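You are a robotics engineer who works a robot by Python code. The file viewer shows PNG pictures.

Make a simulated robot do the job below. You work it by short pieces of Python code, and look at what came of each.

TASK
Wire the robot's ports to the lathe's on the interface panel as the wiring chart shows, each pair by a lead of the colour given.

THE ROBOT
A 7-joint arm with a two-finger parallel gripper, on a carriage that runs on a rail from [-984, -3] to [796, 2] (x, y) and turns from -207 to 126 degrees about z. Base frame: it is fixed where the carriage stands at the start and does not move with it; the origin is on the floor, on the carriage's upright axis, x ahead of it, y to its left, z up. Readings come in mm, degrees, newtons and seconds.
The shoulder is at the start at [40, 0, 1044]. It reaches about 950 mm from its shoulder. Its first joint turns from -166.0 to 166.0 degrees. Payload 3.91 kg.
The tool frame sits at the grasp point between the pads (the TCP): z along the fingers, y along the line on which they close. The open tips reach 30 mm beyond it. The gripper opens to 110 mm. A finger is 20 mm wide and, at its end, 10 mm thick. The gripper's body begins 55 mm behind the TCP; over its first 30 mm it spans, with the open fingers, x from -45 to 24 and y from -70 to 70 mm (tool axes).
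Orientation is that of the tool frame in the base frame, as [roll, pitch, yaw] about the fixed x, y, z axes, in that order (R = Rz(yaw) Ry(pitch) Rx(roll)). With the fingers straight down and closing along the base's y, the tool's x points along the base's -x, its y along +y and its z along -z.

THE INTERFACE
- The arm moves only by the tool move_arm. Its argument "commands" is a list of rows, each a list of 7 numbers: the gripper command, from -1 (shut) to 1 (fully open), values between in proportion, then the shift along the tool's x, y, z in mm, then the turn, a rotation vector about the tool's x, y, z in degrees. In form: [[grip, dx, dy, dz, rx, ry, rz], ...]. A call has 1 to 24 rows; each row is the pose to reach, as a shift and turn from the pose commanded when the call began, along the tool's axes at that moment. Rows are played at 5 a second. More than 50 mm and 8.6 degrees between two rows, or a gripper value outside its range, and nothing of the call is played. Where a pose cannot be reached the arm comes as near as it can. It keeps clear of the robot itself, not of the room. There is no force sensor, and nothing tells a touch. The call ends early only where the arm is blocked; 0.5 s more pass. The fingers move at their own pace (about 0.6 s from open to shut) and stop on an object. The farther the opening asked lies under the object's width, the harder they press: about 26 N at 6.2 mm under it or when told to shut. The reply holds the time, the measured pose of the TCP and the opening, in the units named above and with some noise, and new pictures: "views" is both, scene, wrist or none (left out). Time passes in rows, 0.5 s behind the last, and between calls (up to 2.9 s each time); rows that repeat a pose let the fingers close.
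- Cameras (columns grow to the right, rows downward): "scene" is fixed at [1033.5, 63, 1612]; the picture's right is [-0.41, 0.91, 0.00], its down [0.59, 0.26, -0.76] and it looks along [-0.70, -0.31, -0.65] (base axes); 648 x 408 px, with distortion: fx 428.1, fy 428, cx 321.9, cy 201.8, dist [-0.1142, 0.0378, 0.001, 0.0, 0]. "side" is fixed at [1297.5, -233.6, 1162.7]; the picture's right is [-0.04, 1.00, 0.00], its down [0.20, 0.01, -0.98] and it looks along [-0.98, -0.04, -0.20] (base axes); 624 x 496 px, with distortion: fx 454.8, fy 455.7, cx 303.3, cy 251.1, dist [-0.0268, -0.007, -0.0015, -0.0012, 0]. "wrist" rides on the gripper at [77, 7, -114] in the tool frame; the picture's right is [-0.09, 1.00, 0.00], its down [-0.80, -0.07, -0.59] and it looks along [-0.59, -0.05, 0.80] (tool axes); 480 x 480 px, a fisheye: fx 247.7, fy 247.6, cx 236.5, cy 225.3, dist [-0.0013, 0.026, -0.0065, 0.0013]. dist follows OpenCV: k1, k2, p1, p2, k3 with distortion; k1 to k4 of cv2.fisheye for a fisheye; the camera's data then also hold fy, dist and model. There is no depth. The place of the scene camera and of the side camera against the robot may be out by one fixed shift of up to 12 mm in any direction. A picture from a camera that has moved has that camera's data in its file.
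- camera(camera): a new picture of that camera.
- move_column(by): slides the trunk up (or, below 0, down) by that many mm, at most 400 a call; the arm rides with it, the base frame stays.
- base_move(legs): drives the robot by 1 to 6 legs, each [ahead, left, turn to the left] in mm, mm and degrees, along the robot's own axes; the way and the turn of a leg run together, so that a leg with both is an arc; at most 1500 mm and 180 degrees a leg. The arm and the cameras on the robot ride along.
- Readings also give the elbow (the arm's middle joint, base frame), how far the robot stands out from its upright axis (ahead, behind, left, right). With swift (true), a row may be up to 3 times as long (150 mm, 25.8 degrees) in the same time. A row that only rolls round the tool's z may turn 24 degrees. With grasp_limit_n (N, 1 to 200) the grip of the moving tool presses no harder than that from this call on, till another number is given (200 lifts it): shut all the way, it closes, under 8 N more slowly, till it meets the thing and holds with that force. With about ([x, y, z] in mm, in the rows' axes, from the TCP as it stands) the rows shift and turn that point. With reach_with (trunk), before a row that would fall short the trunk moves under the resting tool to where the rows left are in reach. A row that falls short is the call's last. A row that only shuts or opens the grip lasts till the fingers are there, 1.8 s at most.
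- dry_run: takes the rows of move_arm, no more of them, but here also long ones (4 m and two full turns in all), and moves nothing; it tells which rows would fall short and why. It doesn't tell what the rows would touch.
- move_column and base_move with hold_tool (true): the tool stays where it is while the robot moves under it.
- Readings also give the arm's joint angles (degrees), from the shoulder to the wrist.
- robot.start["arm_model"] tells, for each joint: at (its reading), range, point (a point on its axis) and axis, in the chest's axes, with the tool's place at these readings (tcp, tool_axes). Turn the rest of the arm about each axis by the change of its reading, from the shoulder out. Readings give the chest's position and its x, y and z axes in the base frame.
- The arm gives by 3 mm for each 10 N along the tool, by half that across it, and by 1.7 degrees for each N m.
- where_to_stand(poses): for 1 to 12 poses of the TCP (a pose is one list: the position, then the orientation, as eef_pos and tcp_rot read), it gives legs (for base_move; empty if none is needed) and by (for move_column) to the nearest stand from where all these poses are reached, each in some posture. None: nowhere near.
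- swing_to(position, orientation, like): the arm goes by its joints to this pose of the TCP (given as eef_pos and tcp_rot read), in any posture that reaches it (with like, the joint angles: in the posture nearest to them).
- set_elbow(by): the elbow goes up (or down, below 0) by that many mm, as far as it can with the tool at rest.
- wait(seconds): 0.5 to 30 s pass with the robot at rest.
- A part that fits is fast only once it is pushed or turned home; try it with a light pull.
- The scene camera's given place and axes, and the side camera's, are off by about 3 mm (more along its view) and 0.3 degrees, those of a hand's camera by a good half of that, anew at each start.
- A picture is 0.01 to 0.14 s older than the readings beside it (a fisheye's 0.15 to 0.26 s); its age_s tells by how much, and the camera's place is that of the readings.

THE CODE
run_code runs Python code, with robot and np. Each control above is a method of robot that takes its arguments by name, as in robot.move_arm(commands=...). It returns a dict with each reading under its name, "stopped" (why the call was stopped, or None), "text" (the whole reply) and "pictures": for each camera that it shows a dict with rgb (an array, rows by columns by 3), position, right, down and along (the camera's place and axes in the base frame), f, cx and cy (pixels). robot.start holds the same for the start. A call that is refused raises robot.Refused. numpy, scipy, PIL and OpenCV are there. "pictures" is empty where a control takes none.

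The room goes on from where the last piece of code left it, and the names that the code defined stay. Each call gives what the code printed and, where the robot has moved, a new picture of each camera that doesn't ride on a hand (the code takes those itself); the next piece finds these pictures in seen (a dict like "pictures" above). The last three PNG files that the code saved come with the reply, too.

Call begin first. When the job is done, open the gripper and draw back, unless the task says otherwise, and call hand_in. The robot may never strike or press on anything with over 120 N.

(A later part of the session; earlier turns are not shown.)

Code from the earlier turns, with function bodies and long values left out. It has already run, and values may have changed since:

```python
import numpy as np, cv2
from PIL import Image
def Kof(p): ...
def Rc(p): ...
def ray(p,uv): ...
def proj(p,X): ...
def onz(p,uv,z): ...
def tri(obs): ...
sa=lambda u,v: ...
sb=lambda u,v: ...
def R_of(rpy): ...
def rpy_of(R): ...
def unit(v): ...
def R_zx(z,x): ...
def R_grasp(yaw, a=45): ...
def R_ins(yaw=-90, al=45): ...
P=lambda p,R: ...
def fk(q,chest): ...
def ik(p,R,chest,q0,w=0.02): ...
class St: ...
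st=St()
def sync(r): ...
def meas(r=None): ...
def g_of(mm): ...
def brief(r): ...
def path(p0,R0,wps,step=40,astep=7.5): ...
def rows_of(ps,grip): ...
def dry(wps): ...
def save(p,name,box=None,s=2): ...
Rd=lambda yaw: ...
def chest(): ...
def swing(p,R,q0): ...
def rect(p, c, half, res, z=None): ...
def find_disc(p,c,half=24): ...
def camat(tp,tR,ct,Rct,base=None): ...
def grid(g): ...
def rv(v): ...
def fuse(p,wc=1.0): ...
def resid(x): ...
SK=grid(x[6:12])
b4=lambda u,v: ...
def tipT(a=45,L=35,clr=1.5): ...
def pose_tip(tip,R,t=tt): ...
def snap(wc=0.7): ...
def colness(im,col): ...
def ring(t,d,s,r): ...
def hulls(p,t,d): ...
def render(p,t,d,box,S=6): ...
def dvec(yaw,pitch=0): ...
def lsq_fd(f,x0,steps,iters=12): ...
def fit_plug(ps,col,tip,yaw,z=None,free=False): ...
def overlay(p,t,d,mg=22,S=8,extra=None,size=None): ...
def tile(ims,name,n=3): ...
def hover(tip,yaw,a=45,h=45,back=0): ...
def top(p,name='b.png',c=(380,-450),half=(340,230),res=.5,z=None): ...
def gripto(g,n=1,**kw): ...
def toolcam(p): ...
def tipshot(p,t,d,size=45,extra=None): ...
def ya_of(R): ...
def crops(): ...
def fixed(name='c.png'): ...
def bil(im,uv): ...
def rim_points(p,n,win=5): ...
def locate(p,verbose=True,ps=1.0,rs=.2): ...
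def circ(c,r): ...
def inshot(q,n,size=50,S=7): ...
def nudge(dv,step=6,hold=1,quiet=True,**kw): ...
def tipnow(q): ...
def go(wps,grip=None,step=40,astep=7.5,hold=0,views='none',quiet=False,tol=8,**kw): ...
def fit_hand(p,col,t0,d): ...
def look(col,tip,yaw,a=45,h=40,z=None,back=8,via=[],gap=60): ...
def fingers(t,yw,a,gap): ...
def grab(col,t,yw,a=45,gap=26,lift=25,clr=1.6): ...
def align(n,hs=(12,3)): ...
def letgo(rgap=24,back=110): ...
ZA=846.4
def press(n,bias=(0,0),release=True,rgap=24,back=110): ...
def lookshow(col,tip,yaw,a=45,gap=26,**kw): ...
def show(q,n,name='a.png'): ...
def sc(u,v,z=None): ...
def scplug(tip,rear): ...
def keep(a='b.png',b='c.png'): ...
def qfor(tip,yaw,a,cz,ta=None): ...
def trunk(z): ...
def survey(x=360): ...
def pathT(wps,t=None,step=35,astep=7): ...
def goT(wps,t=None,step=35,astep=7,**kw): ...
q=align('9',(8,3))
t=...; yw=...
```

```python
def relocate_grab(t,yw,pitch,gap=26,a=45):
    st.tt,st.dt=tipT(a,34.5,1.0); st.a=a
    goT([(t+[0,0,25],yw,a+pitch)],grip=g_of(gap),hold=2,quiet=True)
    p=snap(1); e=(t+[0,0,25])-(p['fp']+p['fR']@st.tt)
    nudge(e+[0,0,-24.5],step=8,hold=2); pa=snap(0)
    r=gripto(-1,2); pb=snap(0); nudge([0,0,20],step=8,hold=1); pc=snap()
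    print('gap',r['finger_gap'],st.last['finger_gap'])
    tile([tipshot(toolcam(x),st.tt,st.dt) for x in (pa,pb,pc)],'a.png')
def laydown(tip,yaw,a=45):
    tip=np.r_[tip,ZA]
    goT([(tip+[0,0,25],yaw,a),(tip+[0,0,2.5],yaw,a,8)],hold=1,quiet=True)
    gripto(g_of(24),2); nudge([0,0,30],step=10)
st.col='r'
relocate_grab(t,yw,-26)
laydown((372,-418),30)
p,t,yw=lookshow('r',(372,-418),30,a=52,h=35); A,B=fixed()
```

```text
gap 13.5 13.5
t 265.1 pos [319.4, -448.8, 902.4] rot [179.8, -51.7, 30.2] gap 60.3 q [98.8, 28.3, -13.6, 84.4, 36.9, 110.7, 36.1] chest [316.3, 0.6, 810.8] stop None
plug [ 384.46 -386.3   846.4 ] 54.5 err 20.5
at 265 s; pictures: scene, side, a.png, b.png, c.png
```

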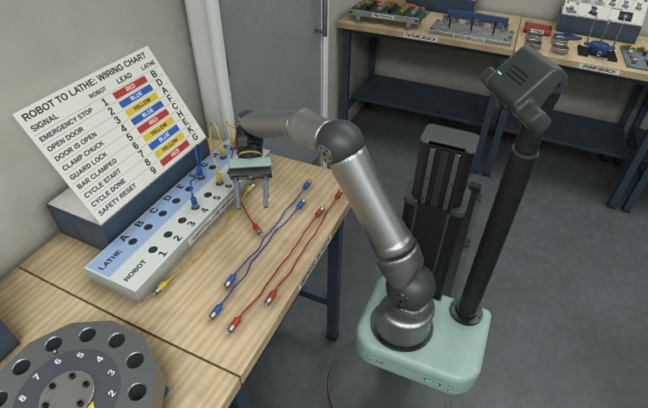

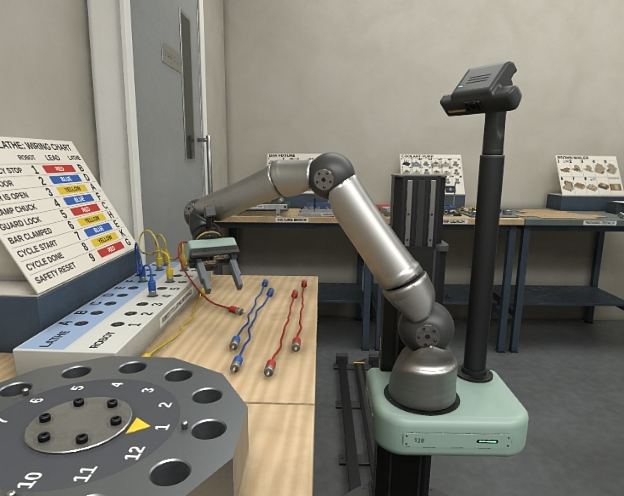

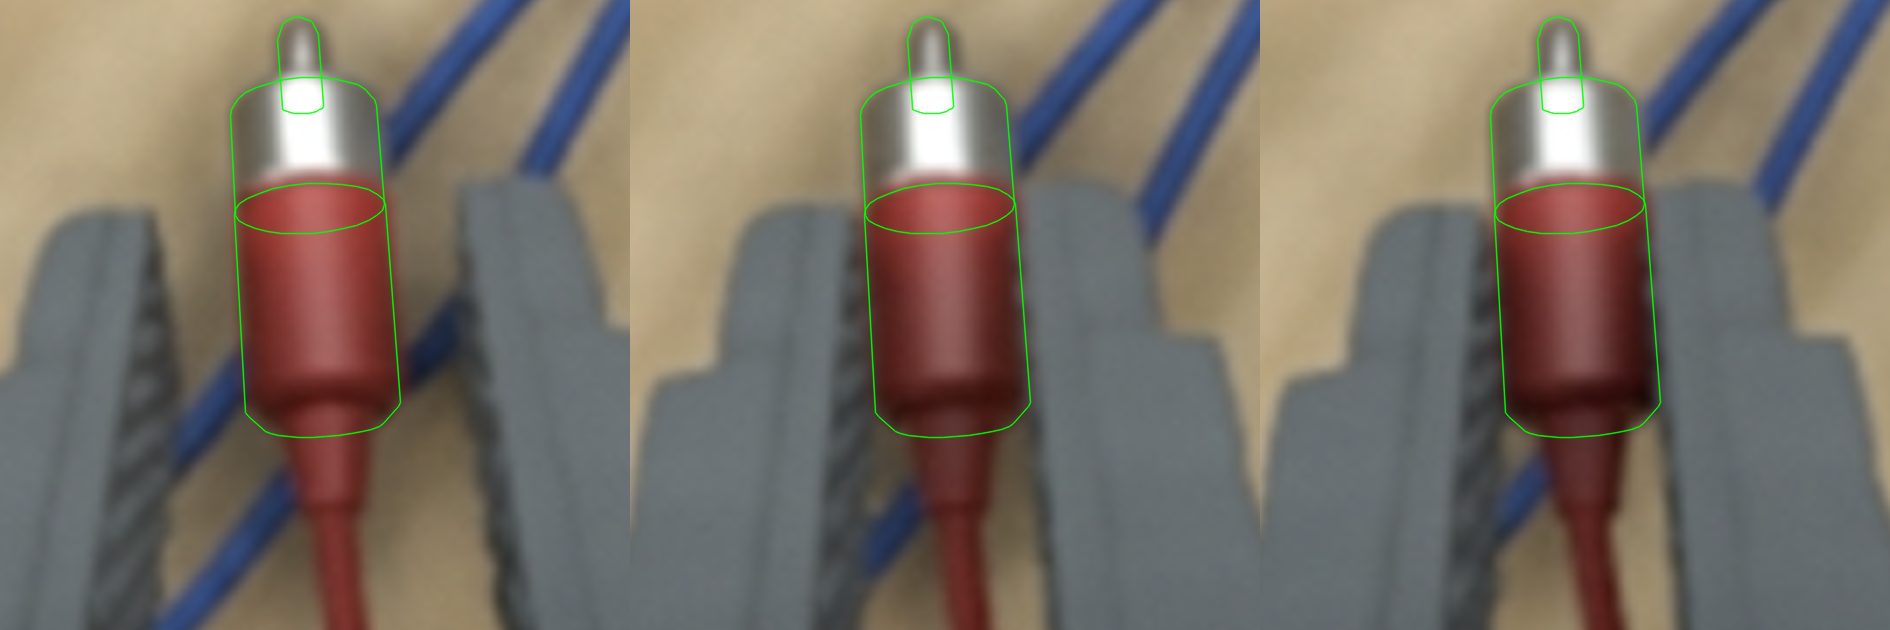

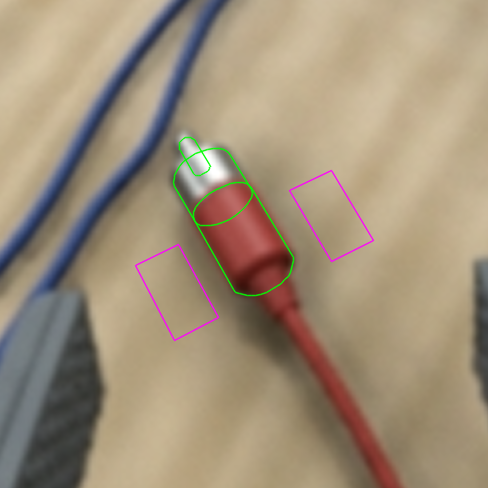

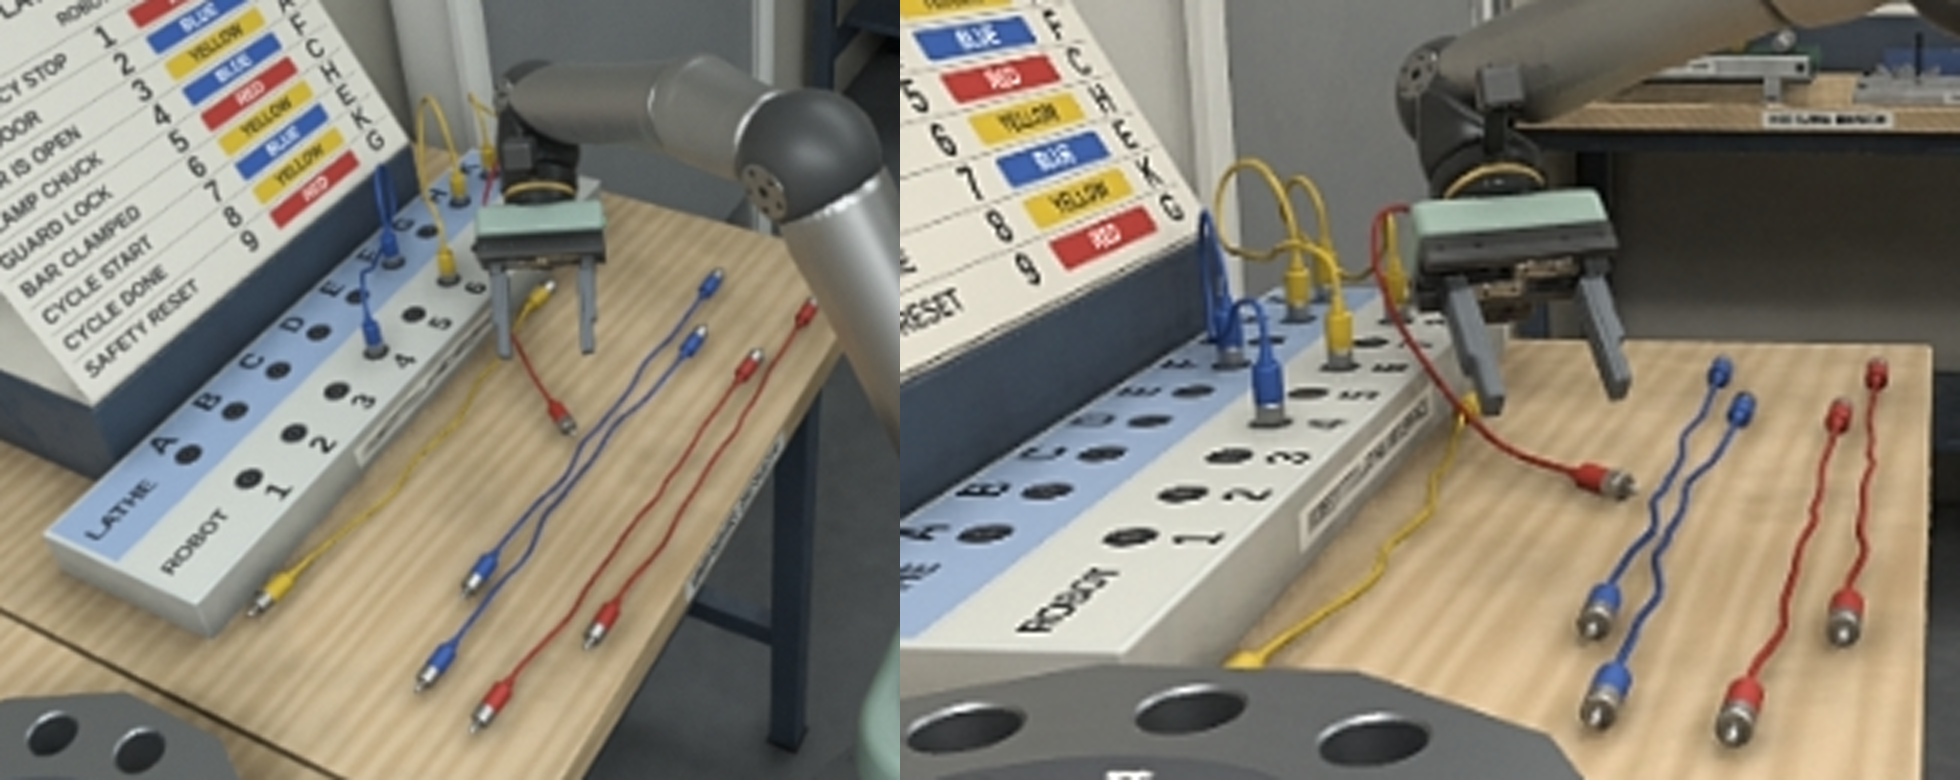

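```python
trunk(920)
p,t,yw=lookshow('r',t,yw,a=47,h=35)
grab('r',t,yw,a=47)
goT([([360,-410,920],60,20),([310,-440,950],80,-15)])
trunk(810)
goT([([250,-480,960],90,-43),([231,-515,925],90,-43),([231,-560,905],90,-43,20)],hold=1)
p=snap(); save(p,'a.png',(0,0,480,280),3); A,B=fixed()
```

```text
trunk [316.7, 0.2, 918.8] [ 0.05 -0.11 -0.45] [99.7, 34.8, -12.0, 92.0, 35.8, 99.0, 28.2] None
t 268.5 pos [351.5, -432.2, 902.5] rot [-179.7, -46.6, 54.4] gap 60.3 q [93.0, 34.1, -8.8, 90.1, 21.7, 100.5, 18.3] chest [316.7, 0.1, 918.8] stop None
plug [ 383.55 -385.87  846.4 ] 55.3 err 14.5
gap 13.4 13.4 z [846.4 846.2 846.2] corr [ 0.83 -0.15  1.09] hand fit [-0.9  -0.11] [-0.85 -0.11]
t 274.7 pos [310.9, -444.2, 1002.7] rot [-179.9, 15.0, 79.8] gap 13.4 q [83.2, 1.0, -12.3, 110.3, -1.3, 53.7, 5.3] chest [316.7, -0.0, 918.8] stop None
trunk [317.1, -0.2, 812.3] [ 1.2   0.08 -0.72] [82.8, -1.0, -12.3, 95.6, -1.7, 70.3, 5.3] None
t 279.4 pos [231.3, -537.9, 953.7] rot [-179.9, 43.1, 90.1] gap 13.4 q [84.0, 4.7, -24.7, 105.1, 27.5, 31.8, -36.6] chest [316.3, -0.2, 810.1] stop None
at 279 s; pictures: scene, side, b.png, a.png, c.png
```

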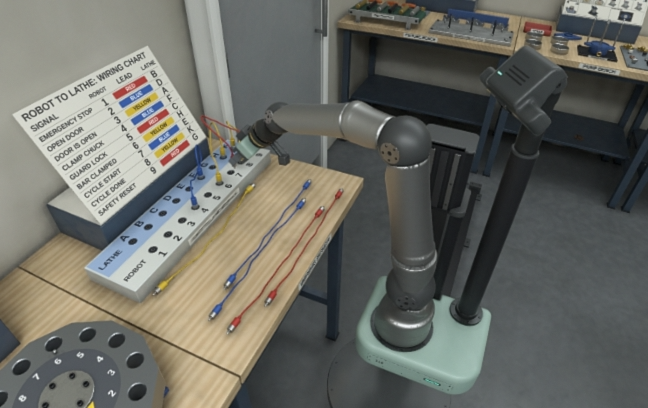

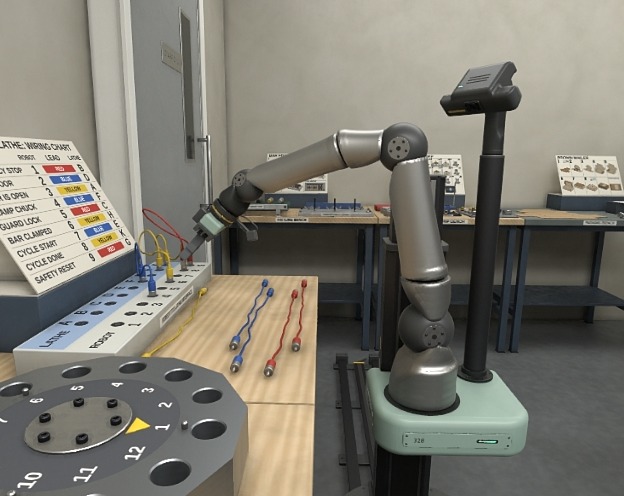

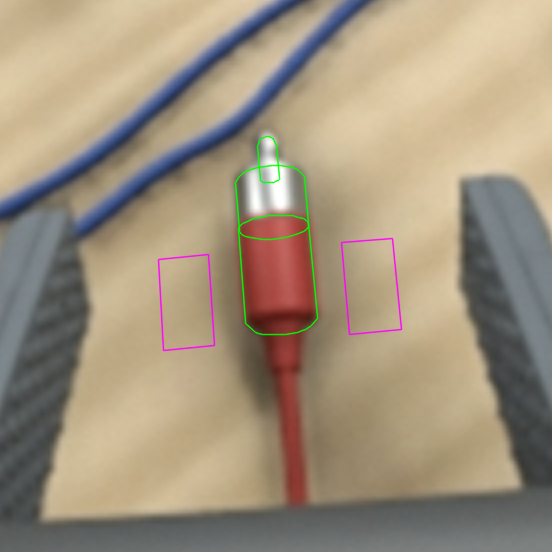

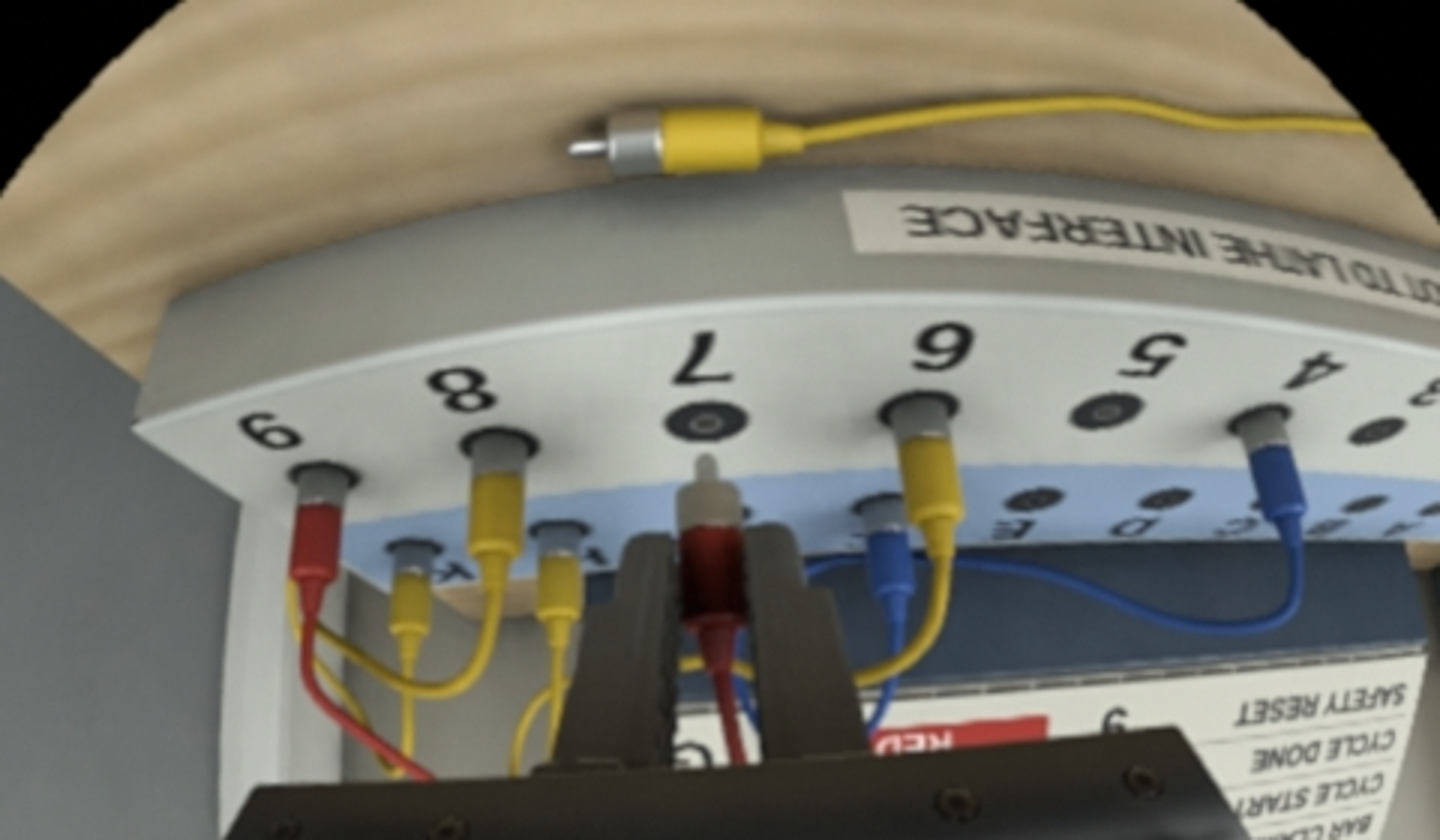

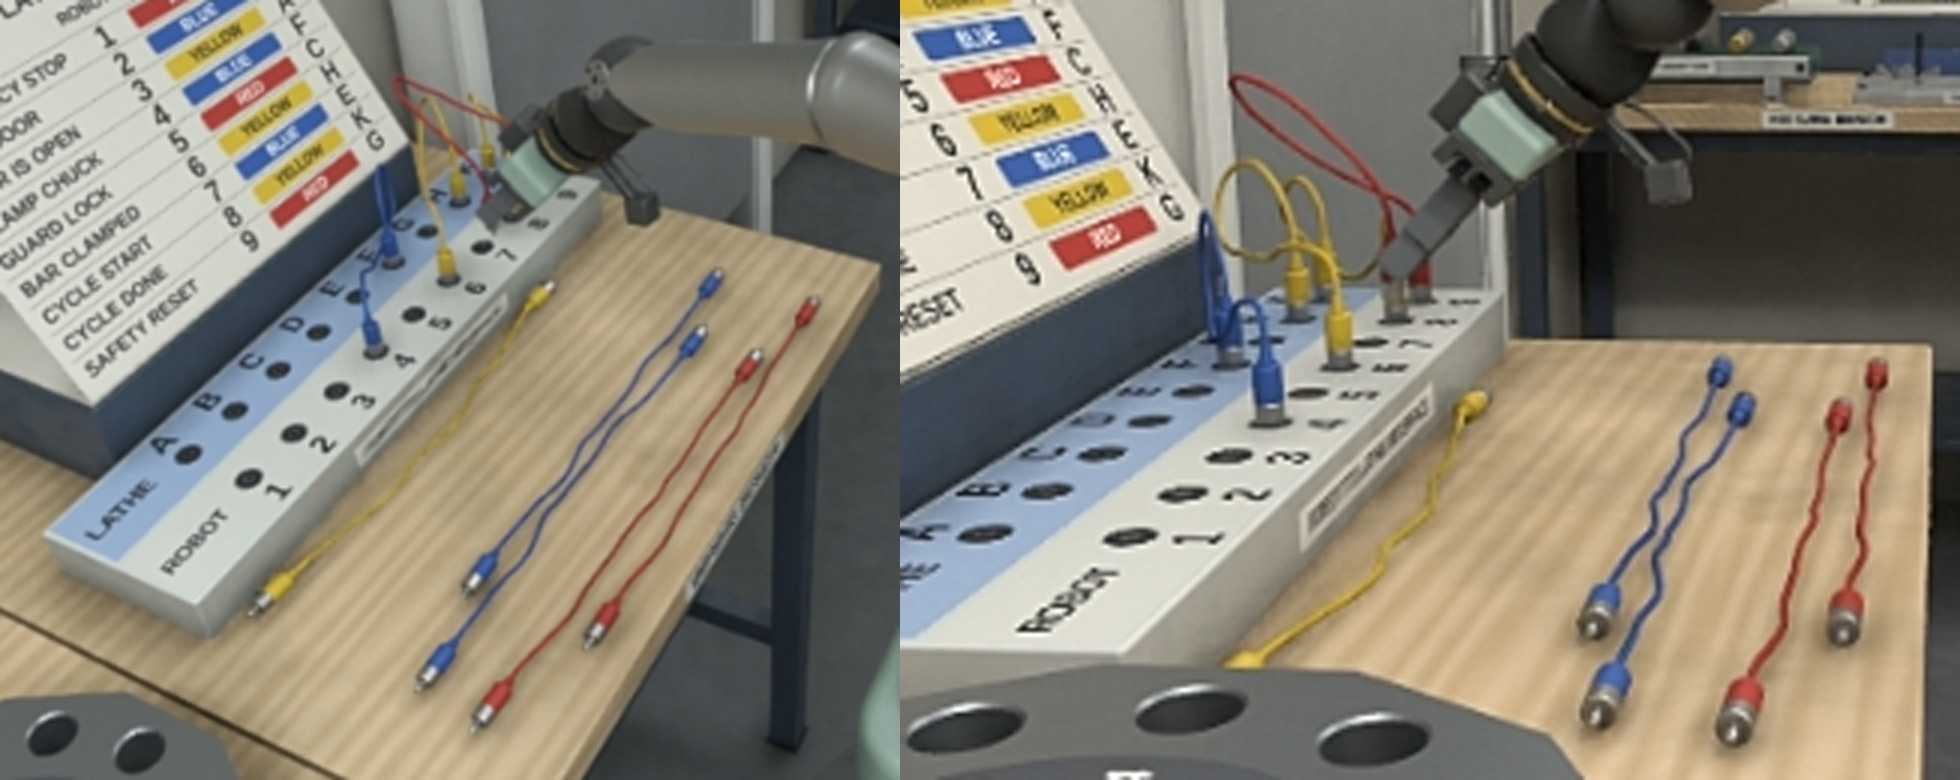

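```python
goT([([231,-600,899],90,-43,15),(SK['G']+[0,0,14],90,-43,12)],hold=2)
q=align('G',(8,3)); show(q,'G','b.png'); A,B=fixed()
```

```text
t 281.3 pos [232.3, -617.7, 948.0] rot [-180.0, 43.1, 90.1] gap 13.4 q [85.3, 16.9, -24.1, 91.2, 31.9, 34.7, -36.2] chest [316.3, -0.1, 810.1] stop None
loc 56789CDEFGHK 363 d [ 0.61 -0.69 -0.46 -0.12 -0.01  0.09 -0.07] mad 0.09
hand fit now [-0.6  -0.08]
tip-socket [-0.26  0.28  2.74] dir [-0.  0. -1.]
at 283 s; pictures: scene, side, b.png, c.png
```

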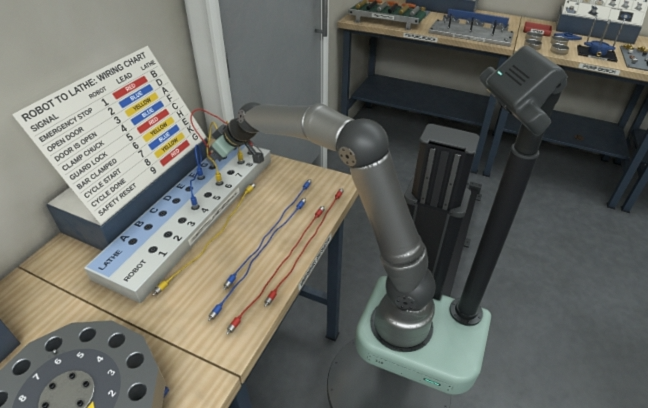

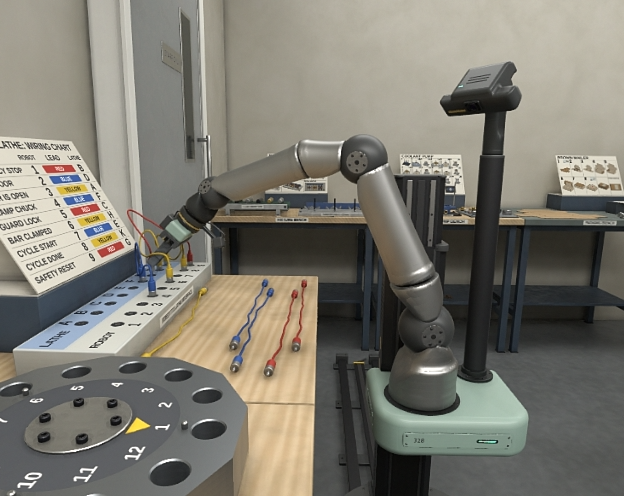

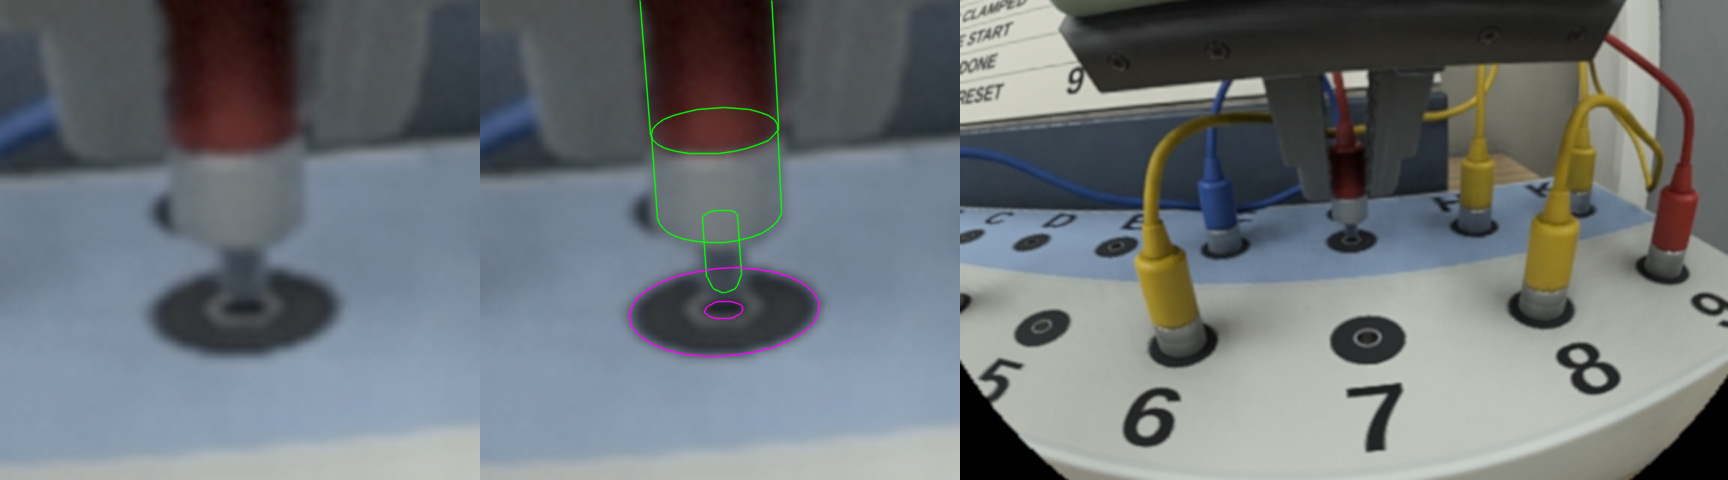

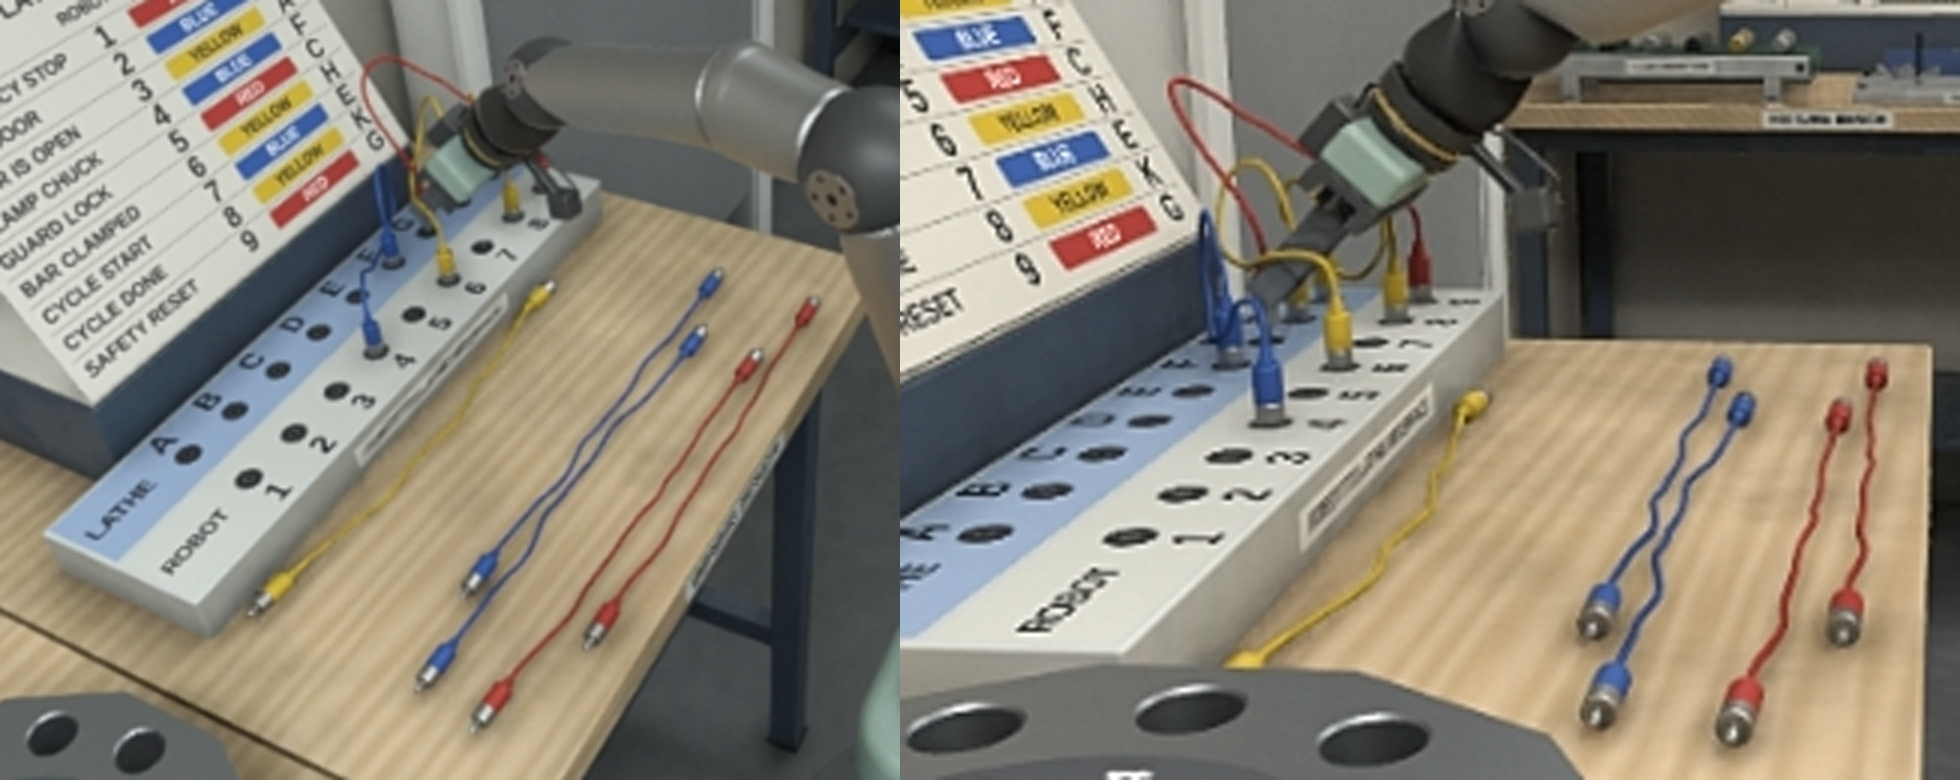

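```python
if press('G',back=140):
    keep()
    p,t,yw=lookshow('b',(122,-372),180,a=46,via=[([200,-440,1000],110,-15),([160,-390,950],160,25)])
```

```text
cmd -6.5 tip [-0.21 -0.37 -2.57] hand [-0.85 -0.1 ] rot [-0.63  0.04  0.08] 13.4
cmd -17.0 tip [-0.2  -0.48 -8.75] hand [-0.71 -0.11] rot [-1.08  0.06  0.07] 13.4
cmd -19.5 tip [-0.19 -0.51 -8.75] hand [-0.74 -0.1 ] rot [-1.4   0.11  0.07] 13.4
cmd -6.8 tip [-0.19 -0.41 -8.8 ] hand [-0.66 -0.06] rot [-0.32  0.01  0.06] 13.4
SEATED G
t 295.9 pos [179.9, -372.0, 908.1] rot [-179.5, -46.0, 179.8] gap 59.6 q [70.7, 0.2, -23.6, 118.6, -50.8, 67.1, -71.1] chest [315.8, 0.3, 810.2] stop None
plug [ 121.35 -372.37  846.4 ] 180.3 err 9.1
at 296 s; pictures: scene, side, c.png, b.png
```

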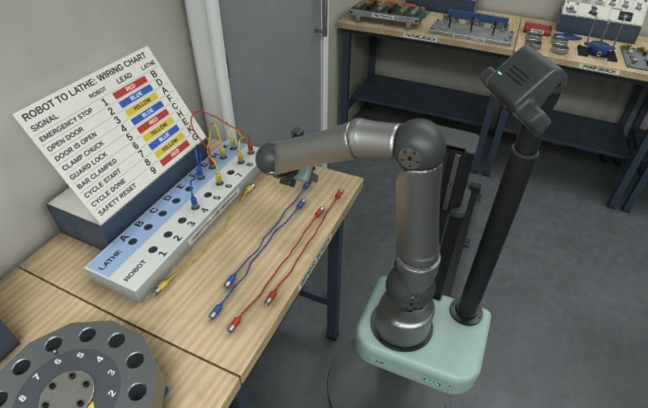

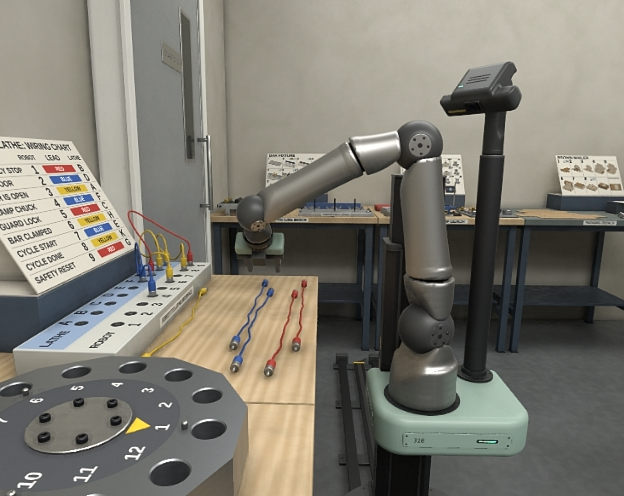

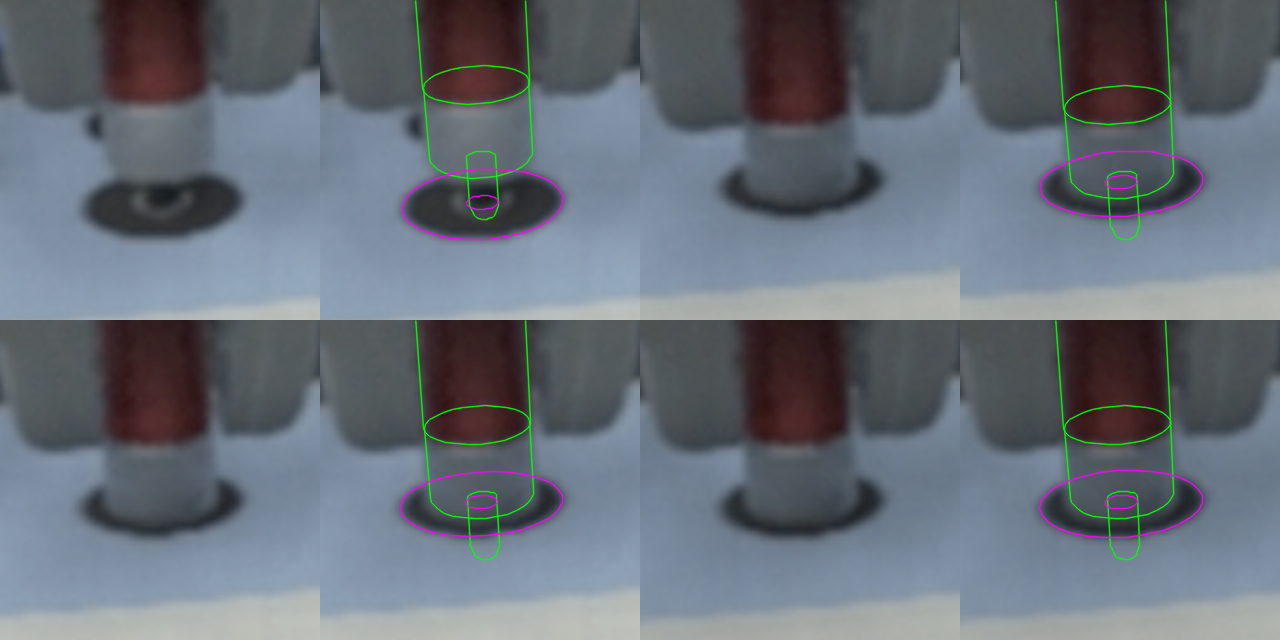

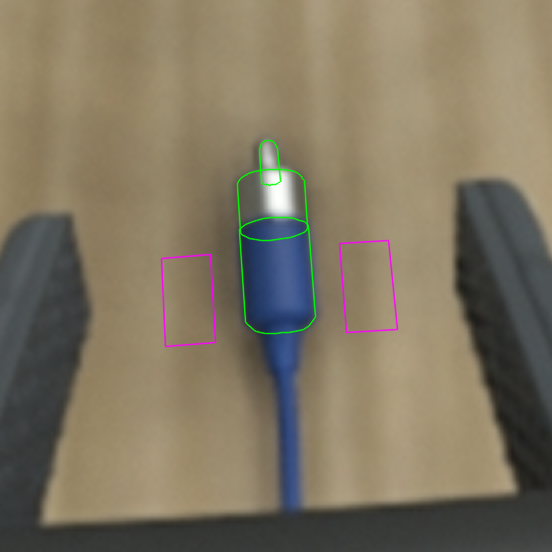

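```python
grab('b',t,yw,a=46)
goT([([150,-400,920],170,35),([180,-460,940],110,0),([165,-510,930],90,-44),([231,-520,915],90,-44),(SK['7']+[0,0,15],90,-44,15)],hold=2)
q=align('7',(8,3)); show(q,'7','b.png'); A,B=fixed()
```

```text
gap 13.4 13.4 z [846.3 846.3 846.3] corr [0.19 0.07 1.3 ] hand fit [-1.06  0.3 ] [-1.03  0.3 ]
t 305.6 pos [230.5, -554.5, 948.2] rot [-179.8, 44.2, 90.3] gap 13.4 q [84.1, 7.1, -24.8, 103.7, 30.8, 30.6, -39.1] chest [316.8, -0.3, 811.1] stop None
loc 3456789BDEFHK 374 d [ 0.86 -0.64 -0.3  -0.12 -0.03  0.12 -0.09] mad 0.09
hand fit now [-0.19 -0.26]
tip-socket [0.58 0.02 2.89] dir [-0. -0. -1.]
at 307 s; pictures: scene, side, a.png, b.png, c.png
```

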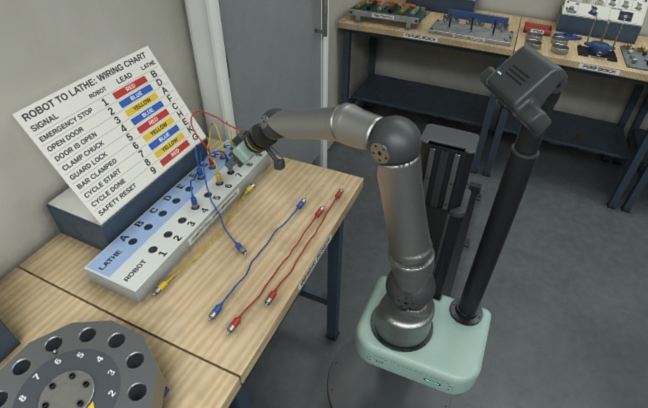

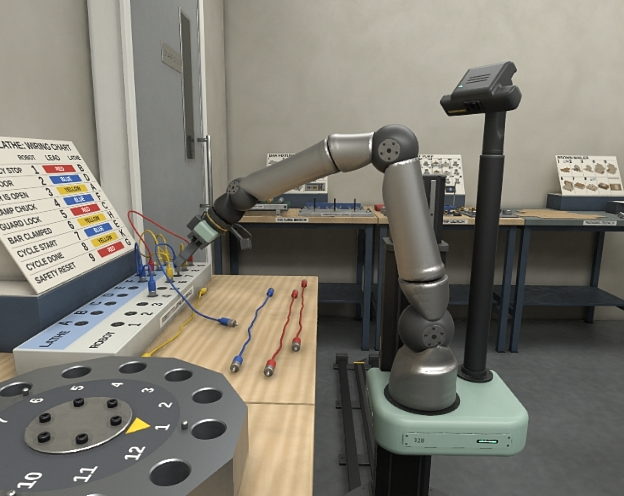

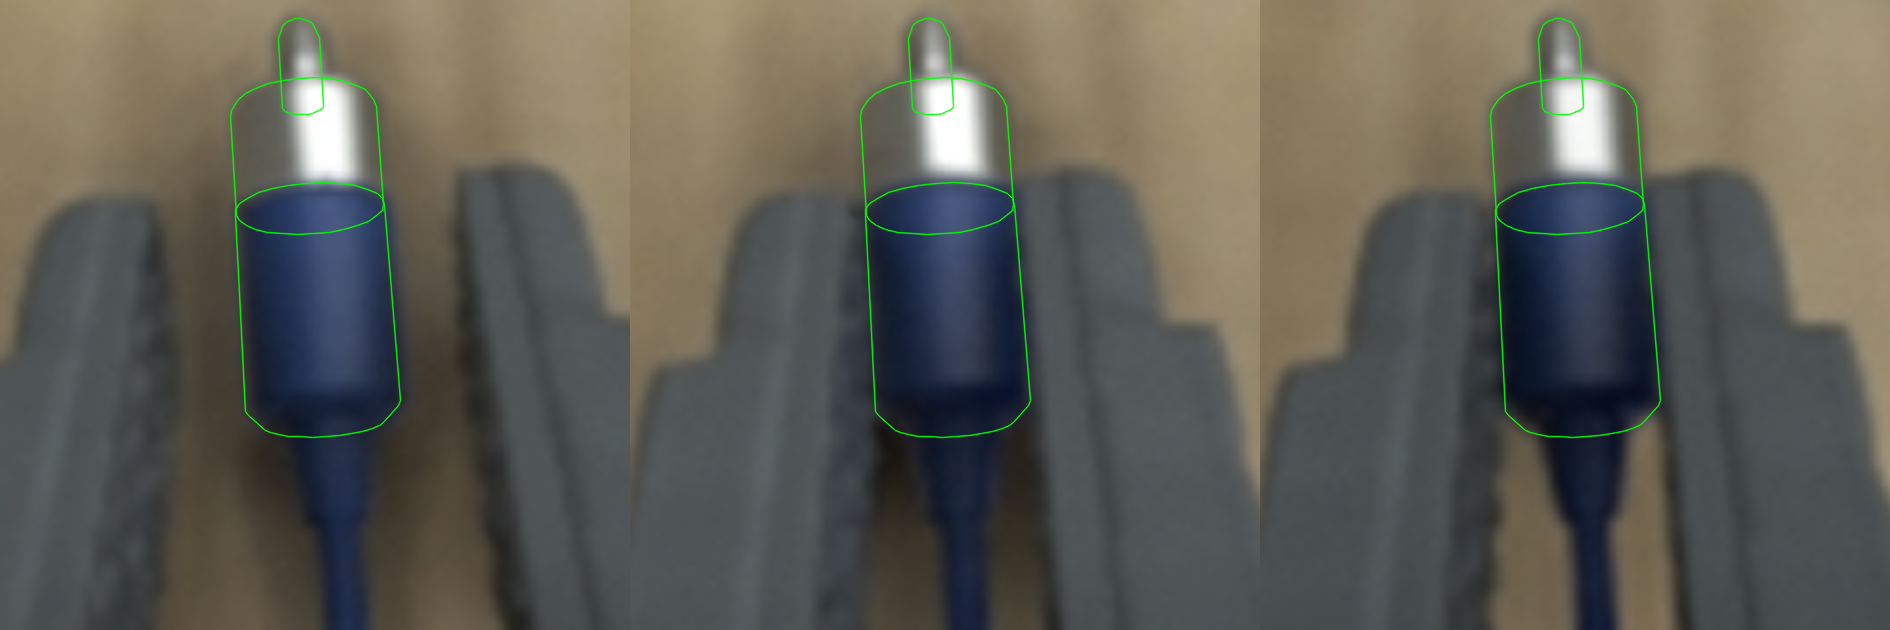

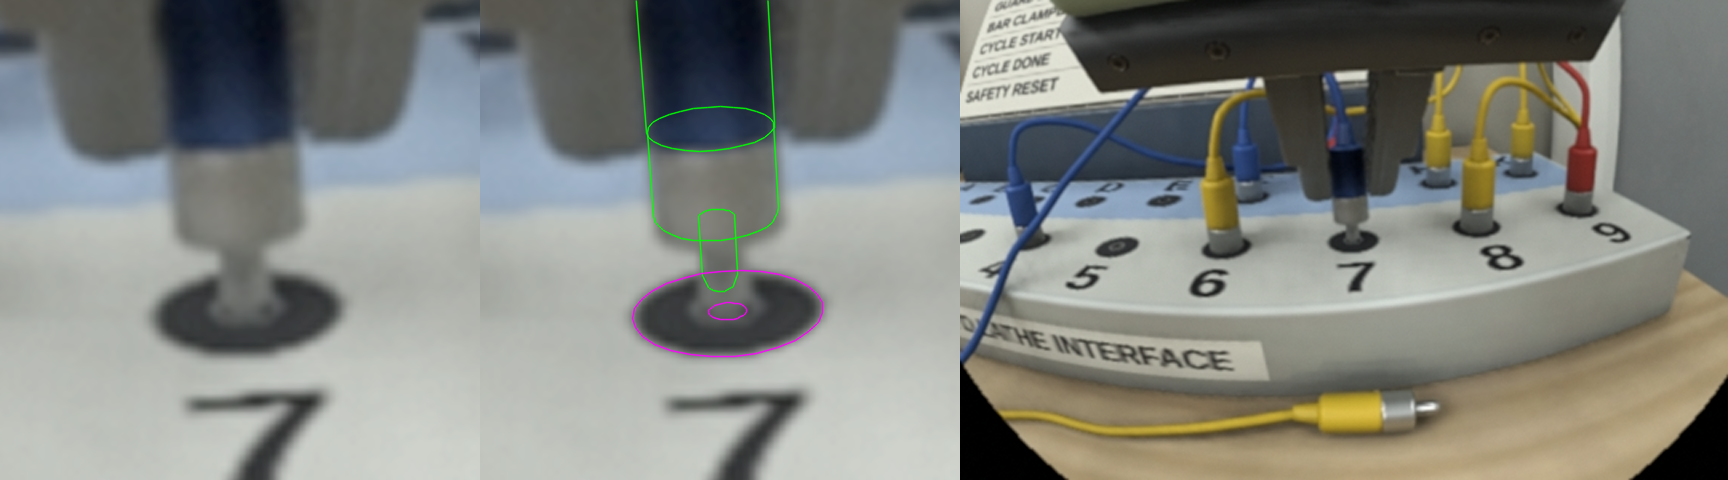

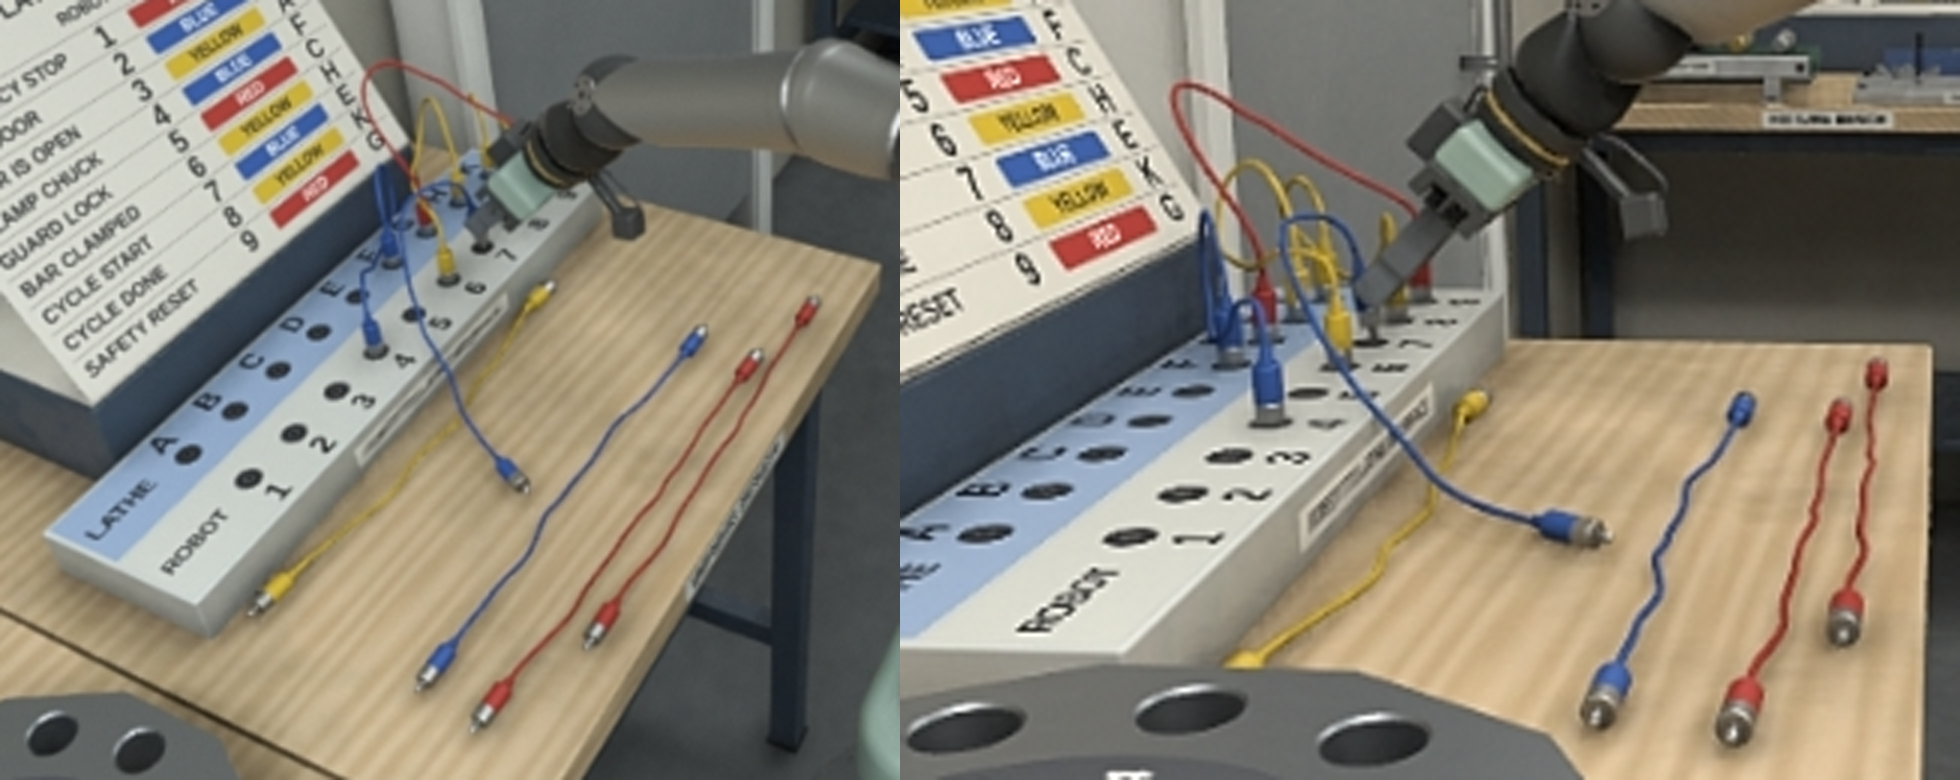

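```python
if press('7',bias=(.25,-.3)):
    keep()
    tip,yaw=scplug((528,492),(500,458))
    goT([([330,-450,990],80,-10)],quiet=True); trunk(920)
    p,t,yw=lookshow('b',tip,yaw,a=46,h=35)
```

```text
cmd -6.5 tip [-0.5  -0.44  0.96] hand [-0.26 -0.29] rot [-1.15  0.27  0.16] 13.4
not entering
cmd 3.0 tip [ 0.22 -0.43  1.84] hand [-0.23 -0.27] rot [-0.21  0.09  0.24] 13.4
at 310 s; pictures: scene, side, b.png
```

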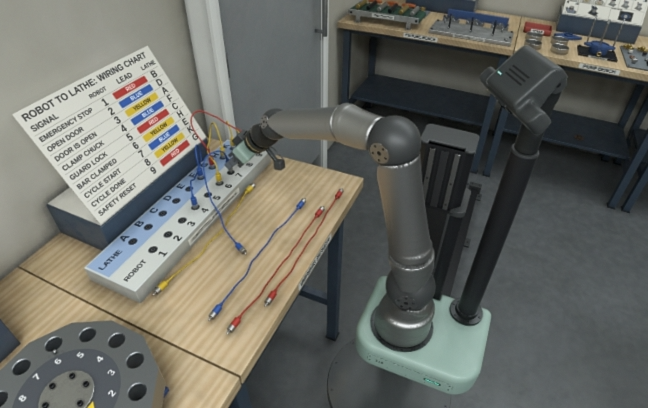

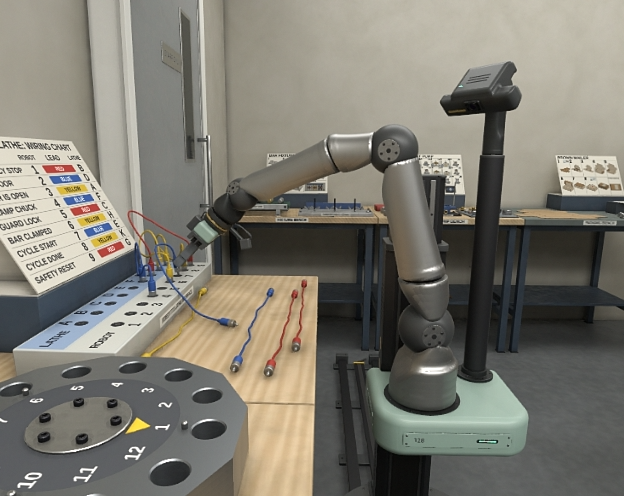

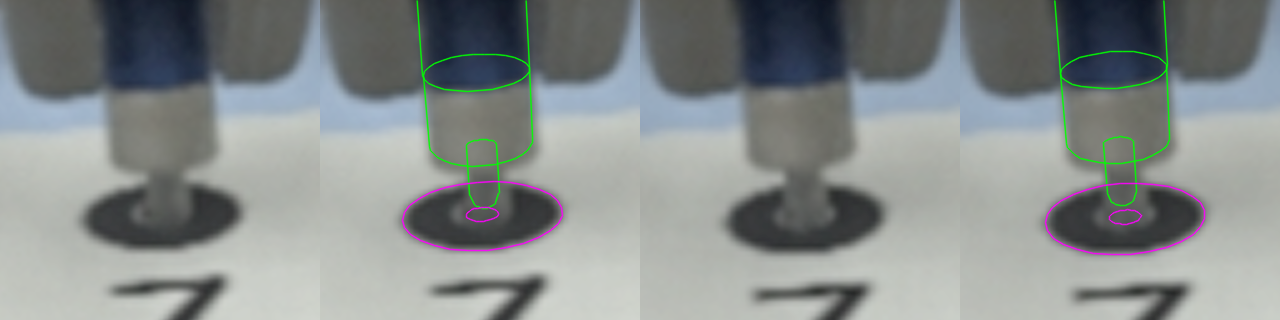

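```python
q1=st.q
nudge([0,0,5],hold=2); q2=locate(snap())
nudge([0,0,8],hold=2); q3=locate(snap())
Image.fromarray(np.vstack([inshot(x,'7',26,12) for x in (q1,q2,q3)])).save('a.png')
```

```text
loc 3456789BCDEFHK 394 d [ 0.27 -0.95 -0.08 -0.13  0.04  0.12 -0.1 ] mad 0.08
loc 3456789BCDEFGHK 423 d [ 0.3  -0.2  -0.5  -0.15  0.03  0.12 -0.09] mad 0.09
tip-socket [ 0.22 -0.42  1.84] dir [-0. -0. -1.]
tip-socket [ 0.44 -0.26  7.78] dir [-0. -0. -1.]
tip-socket [ 0.52 -0.12 16.11] dir [-0. -0. -1.]
at 312 s; pictures: scene, side, a.png
```

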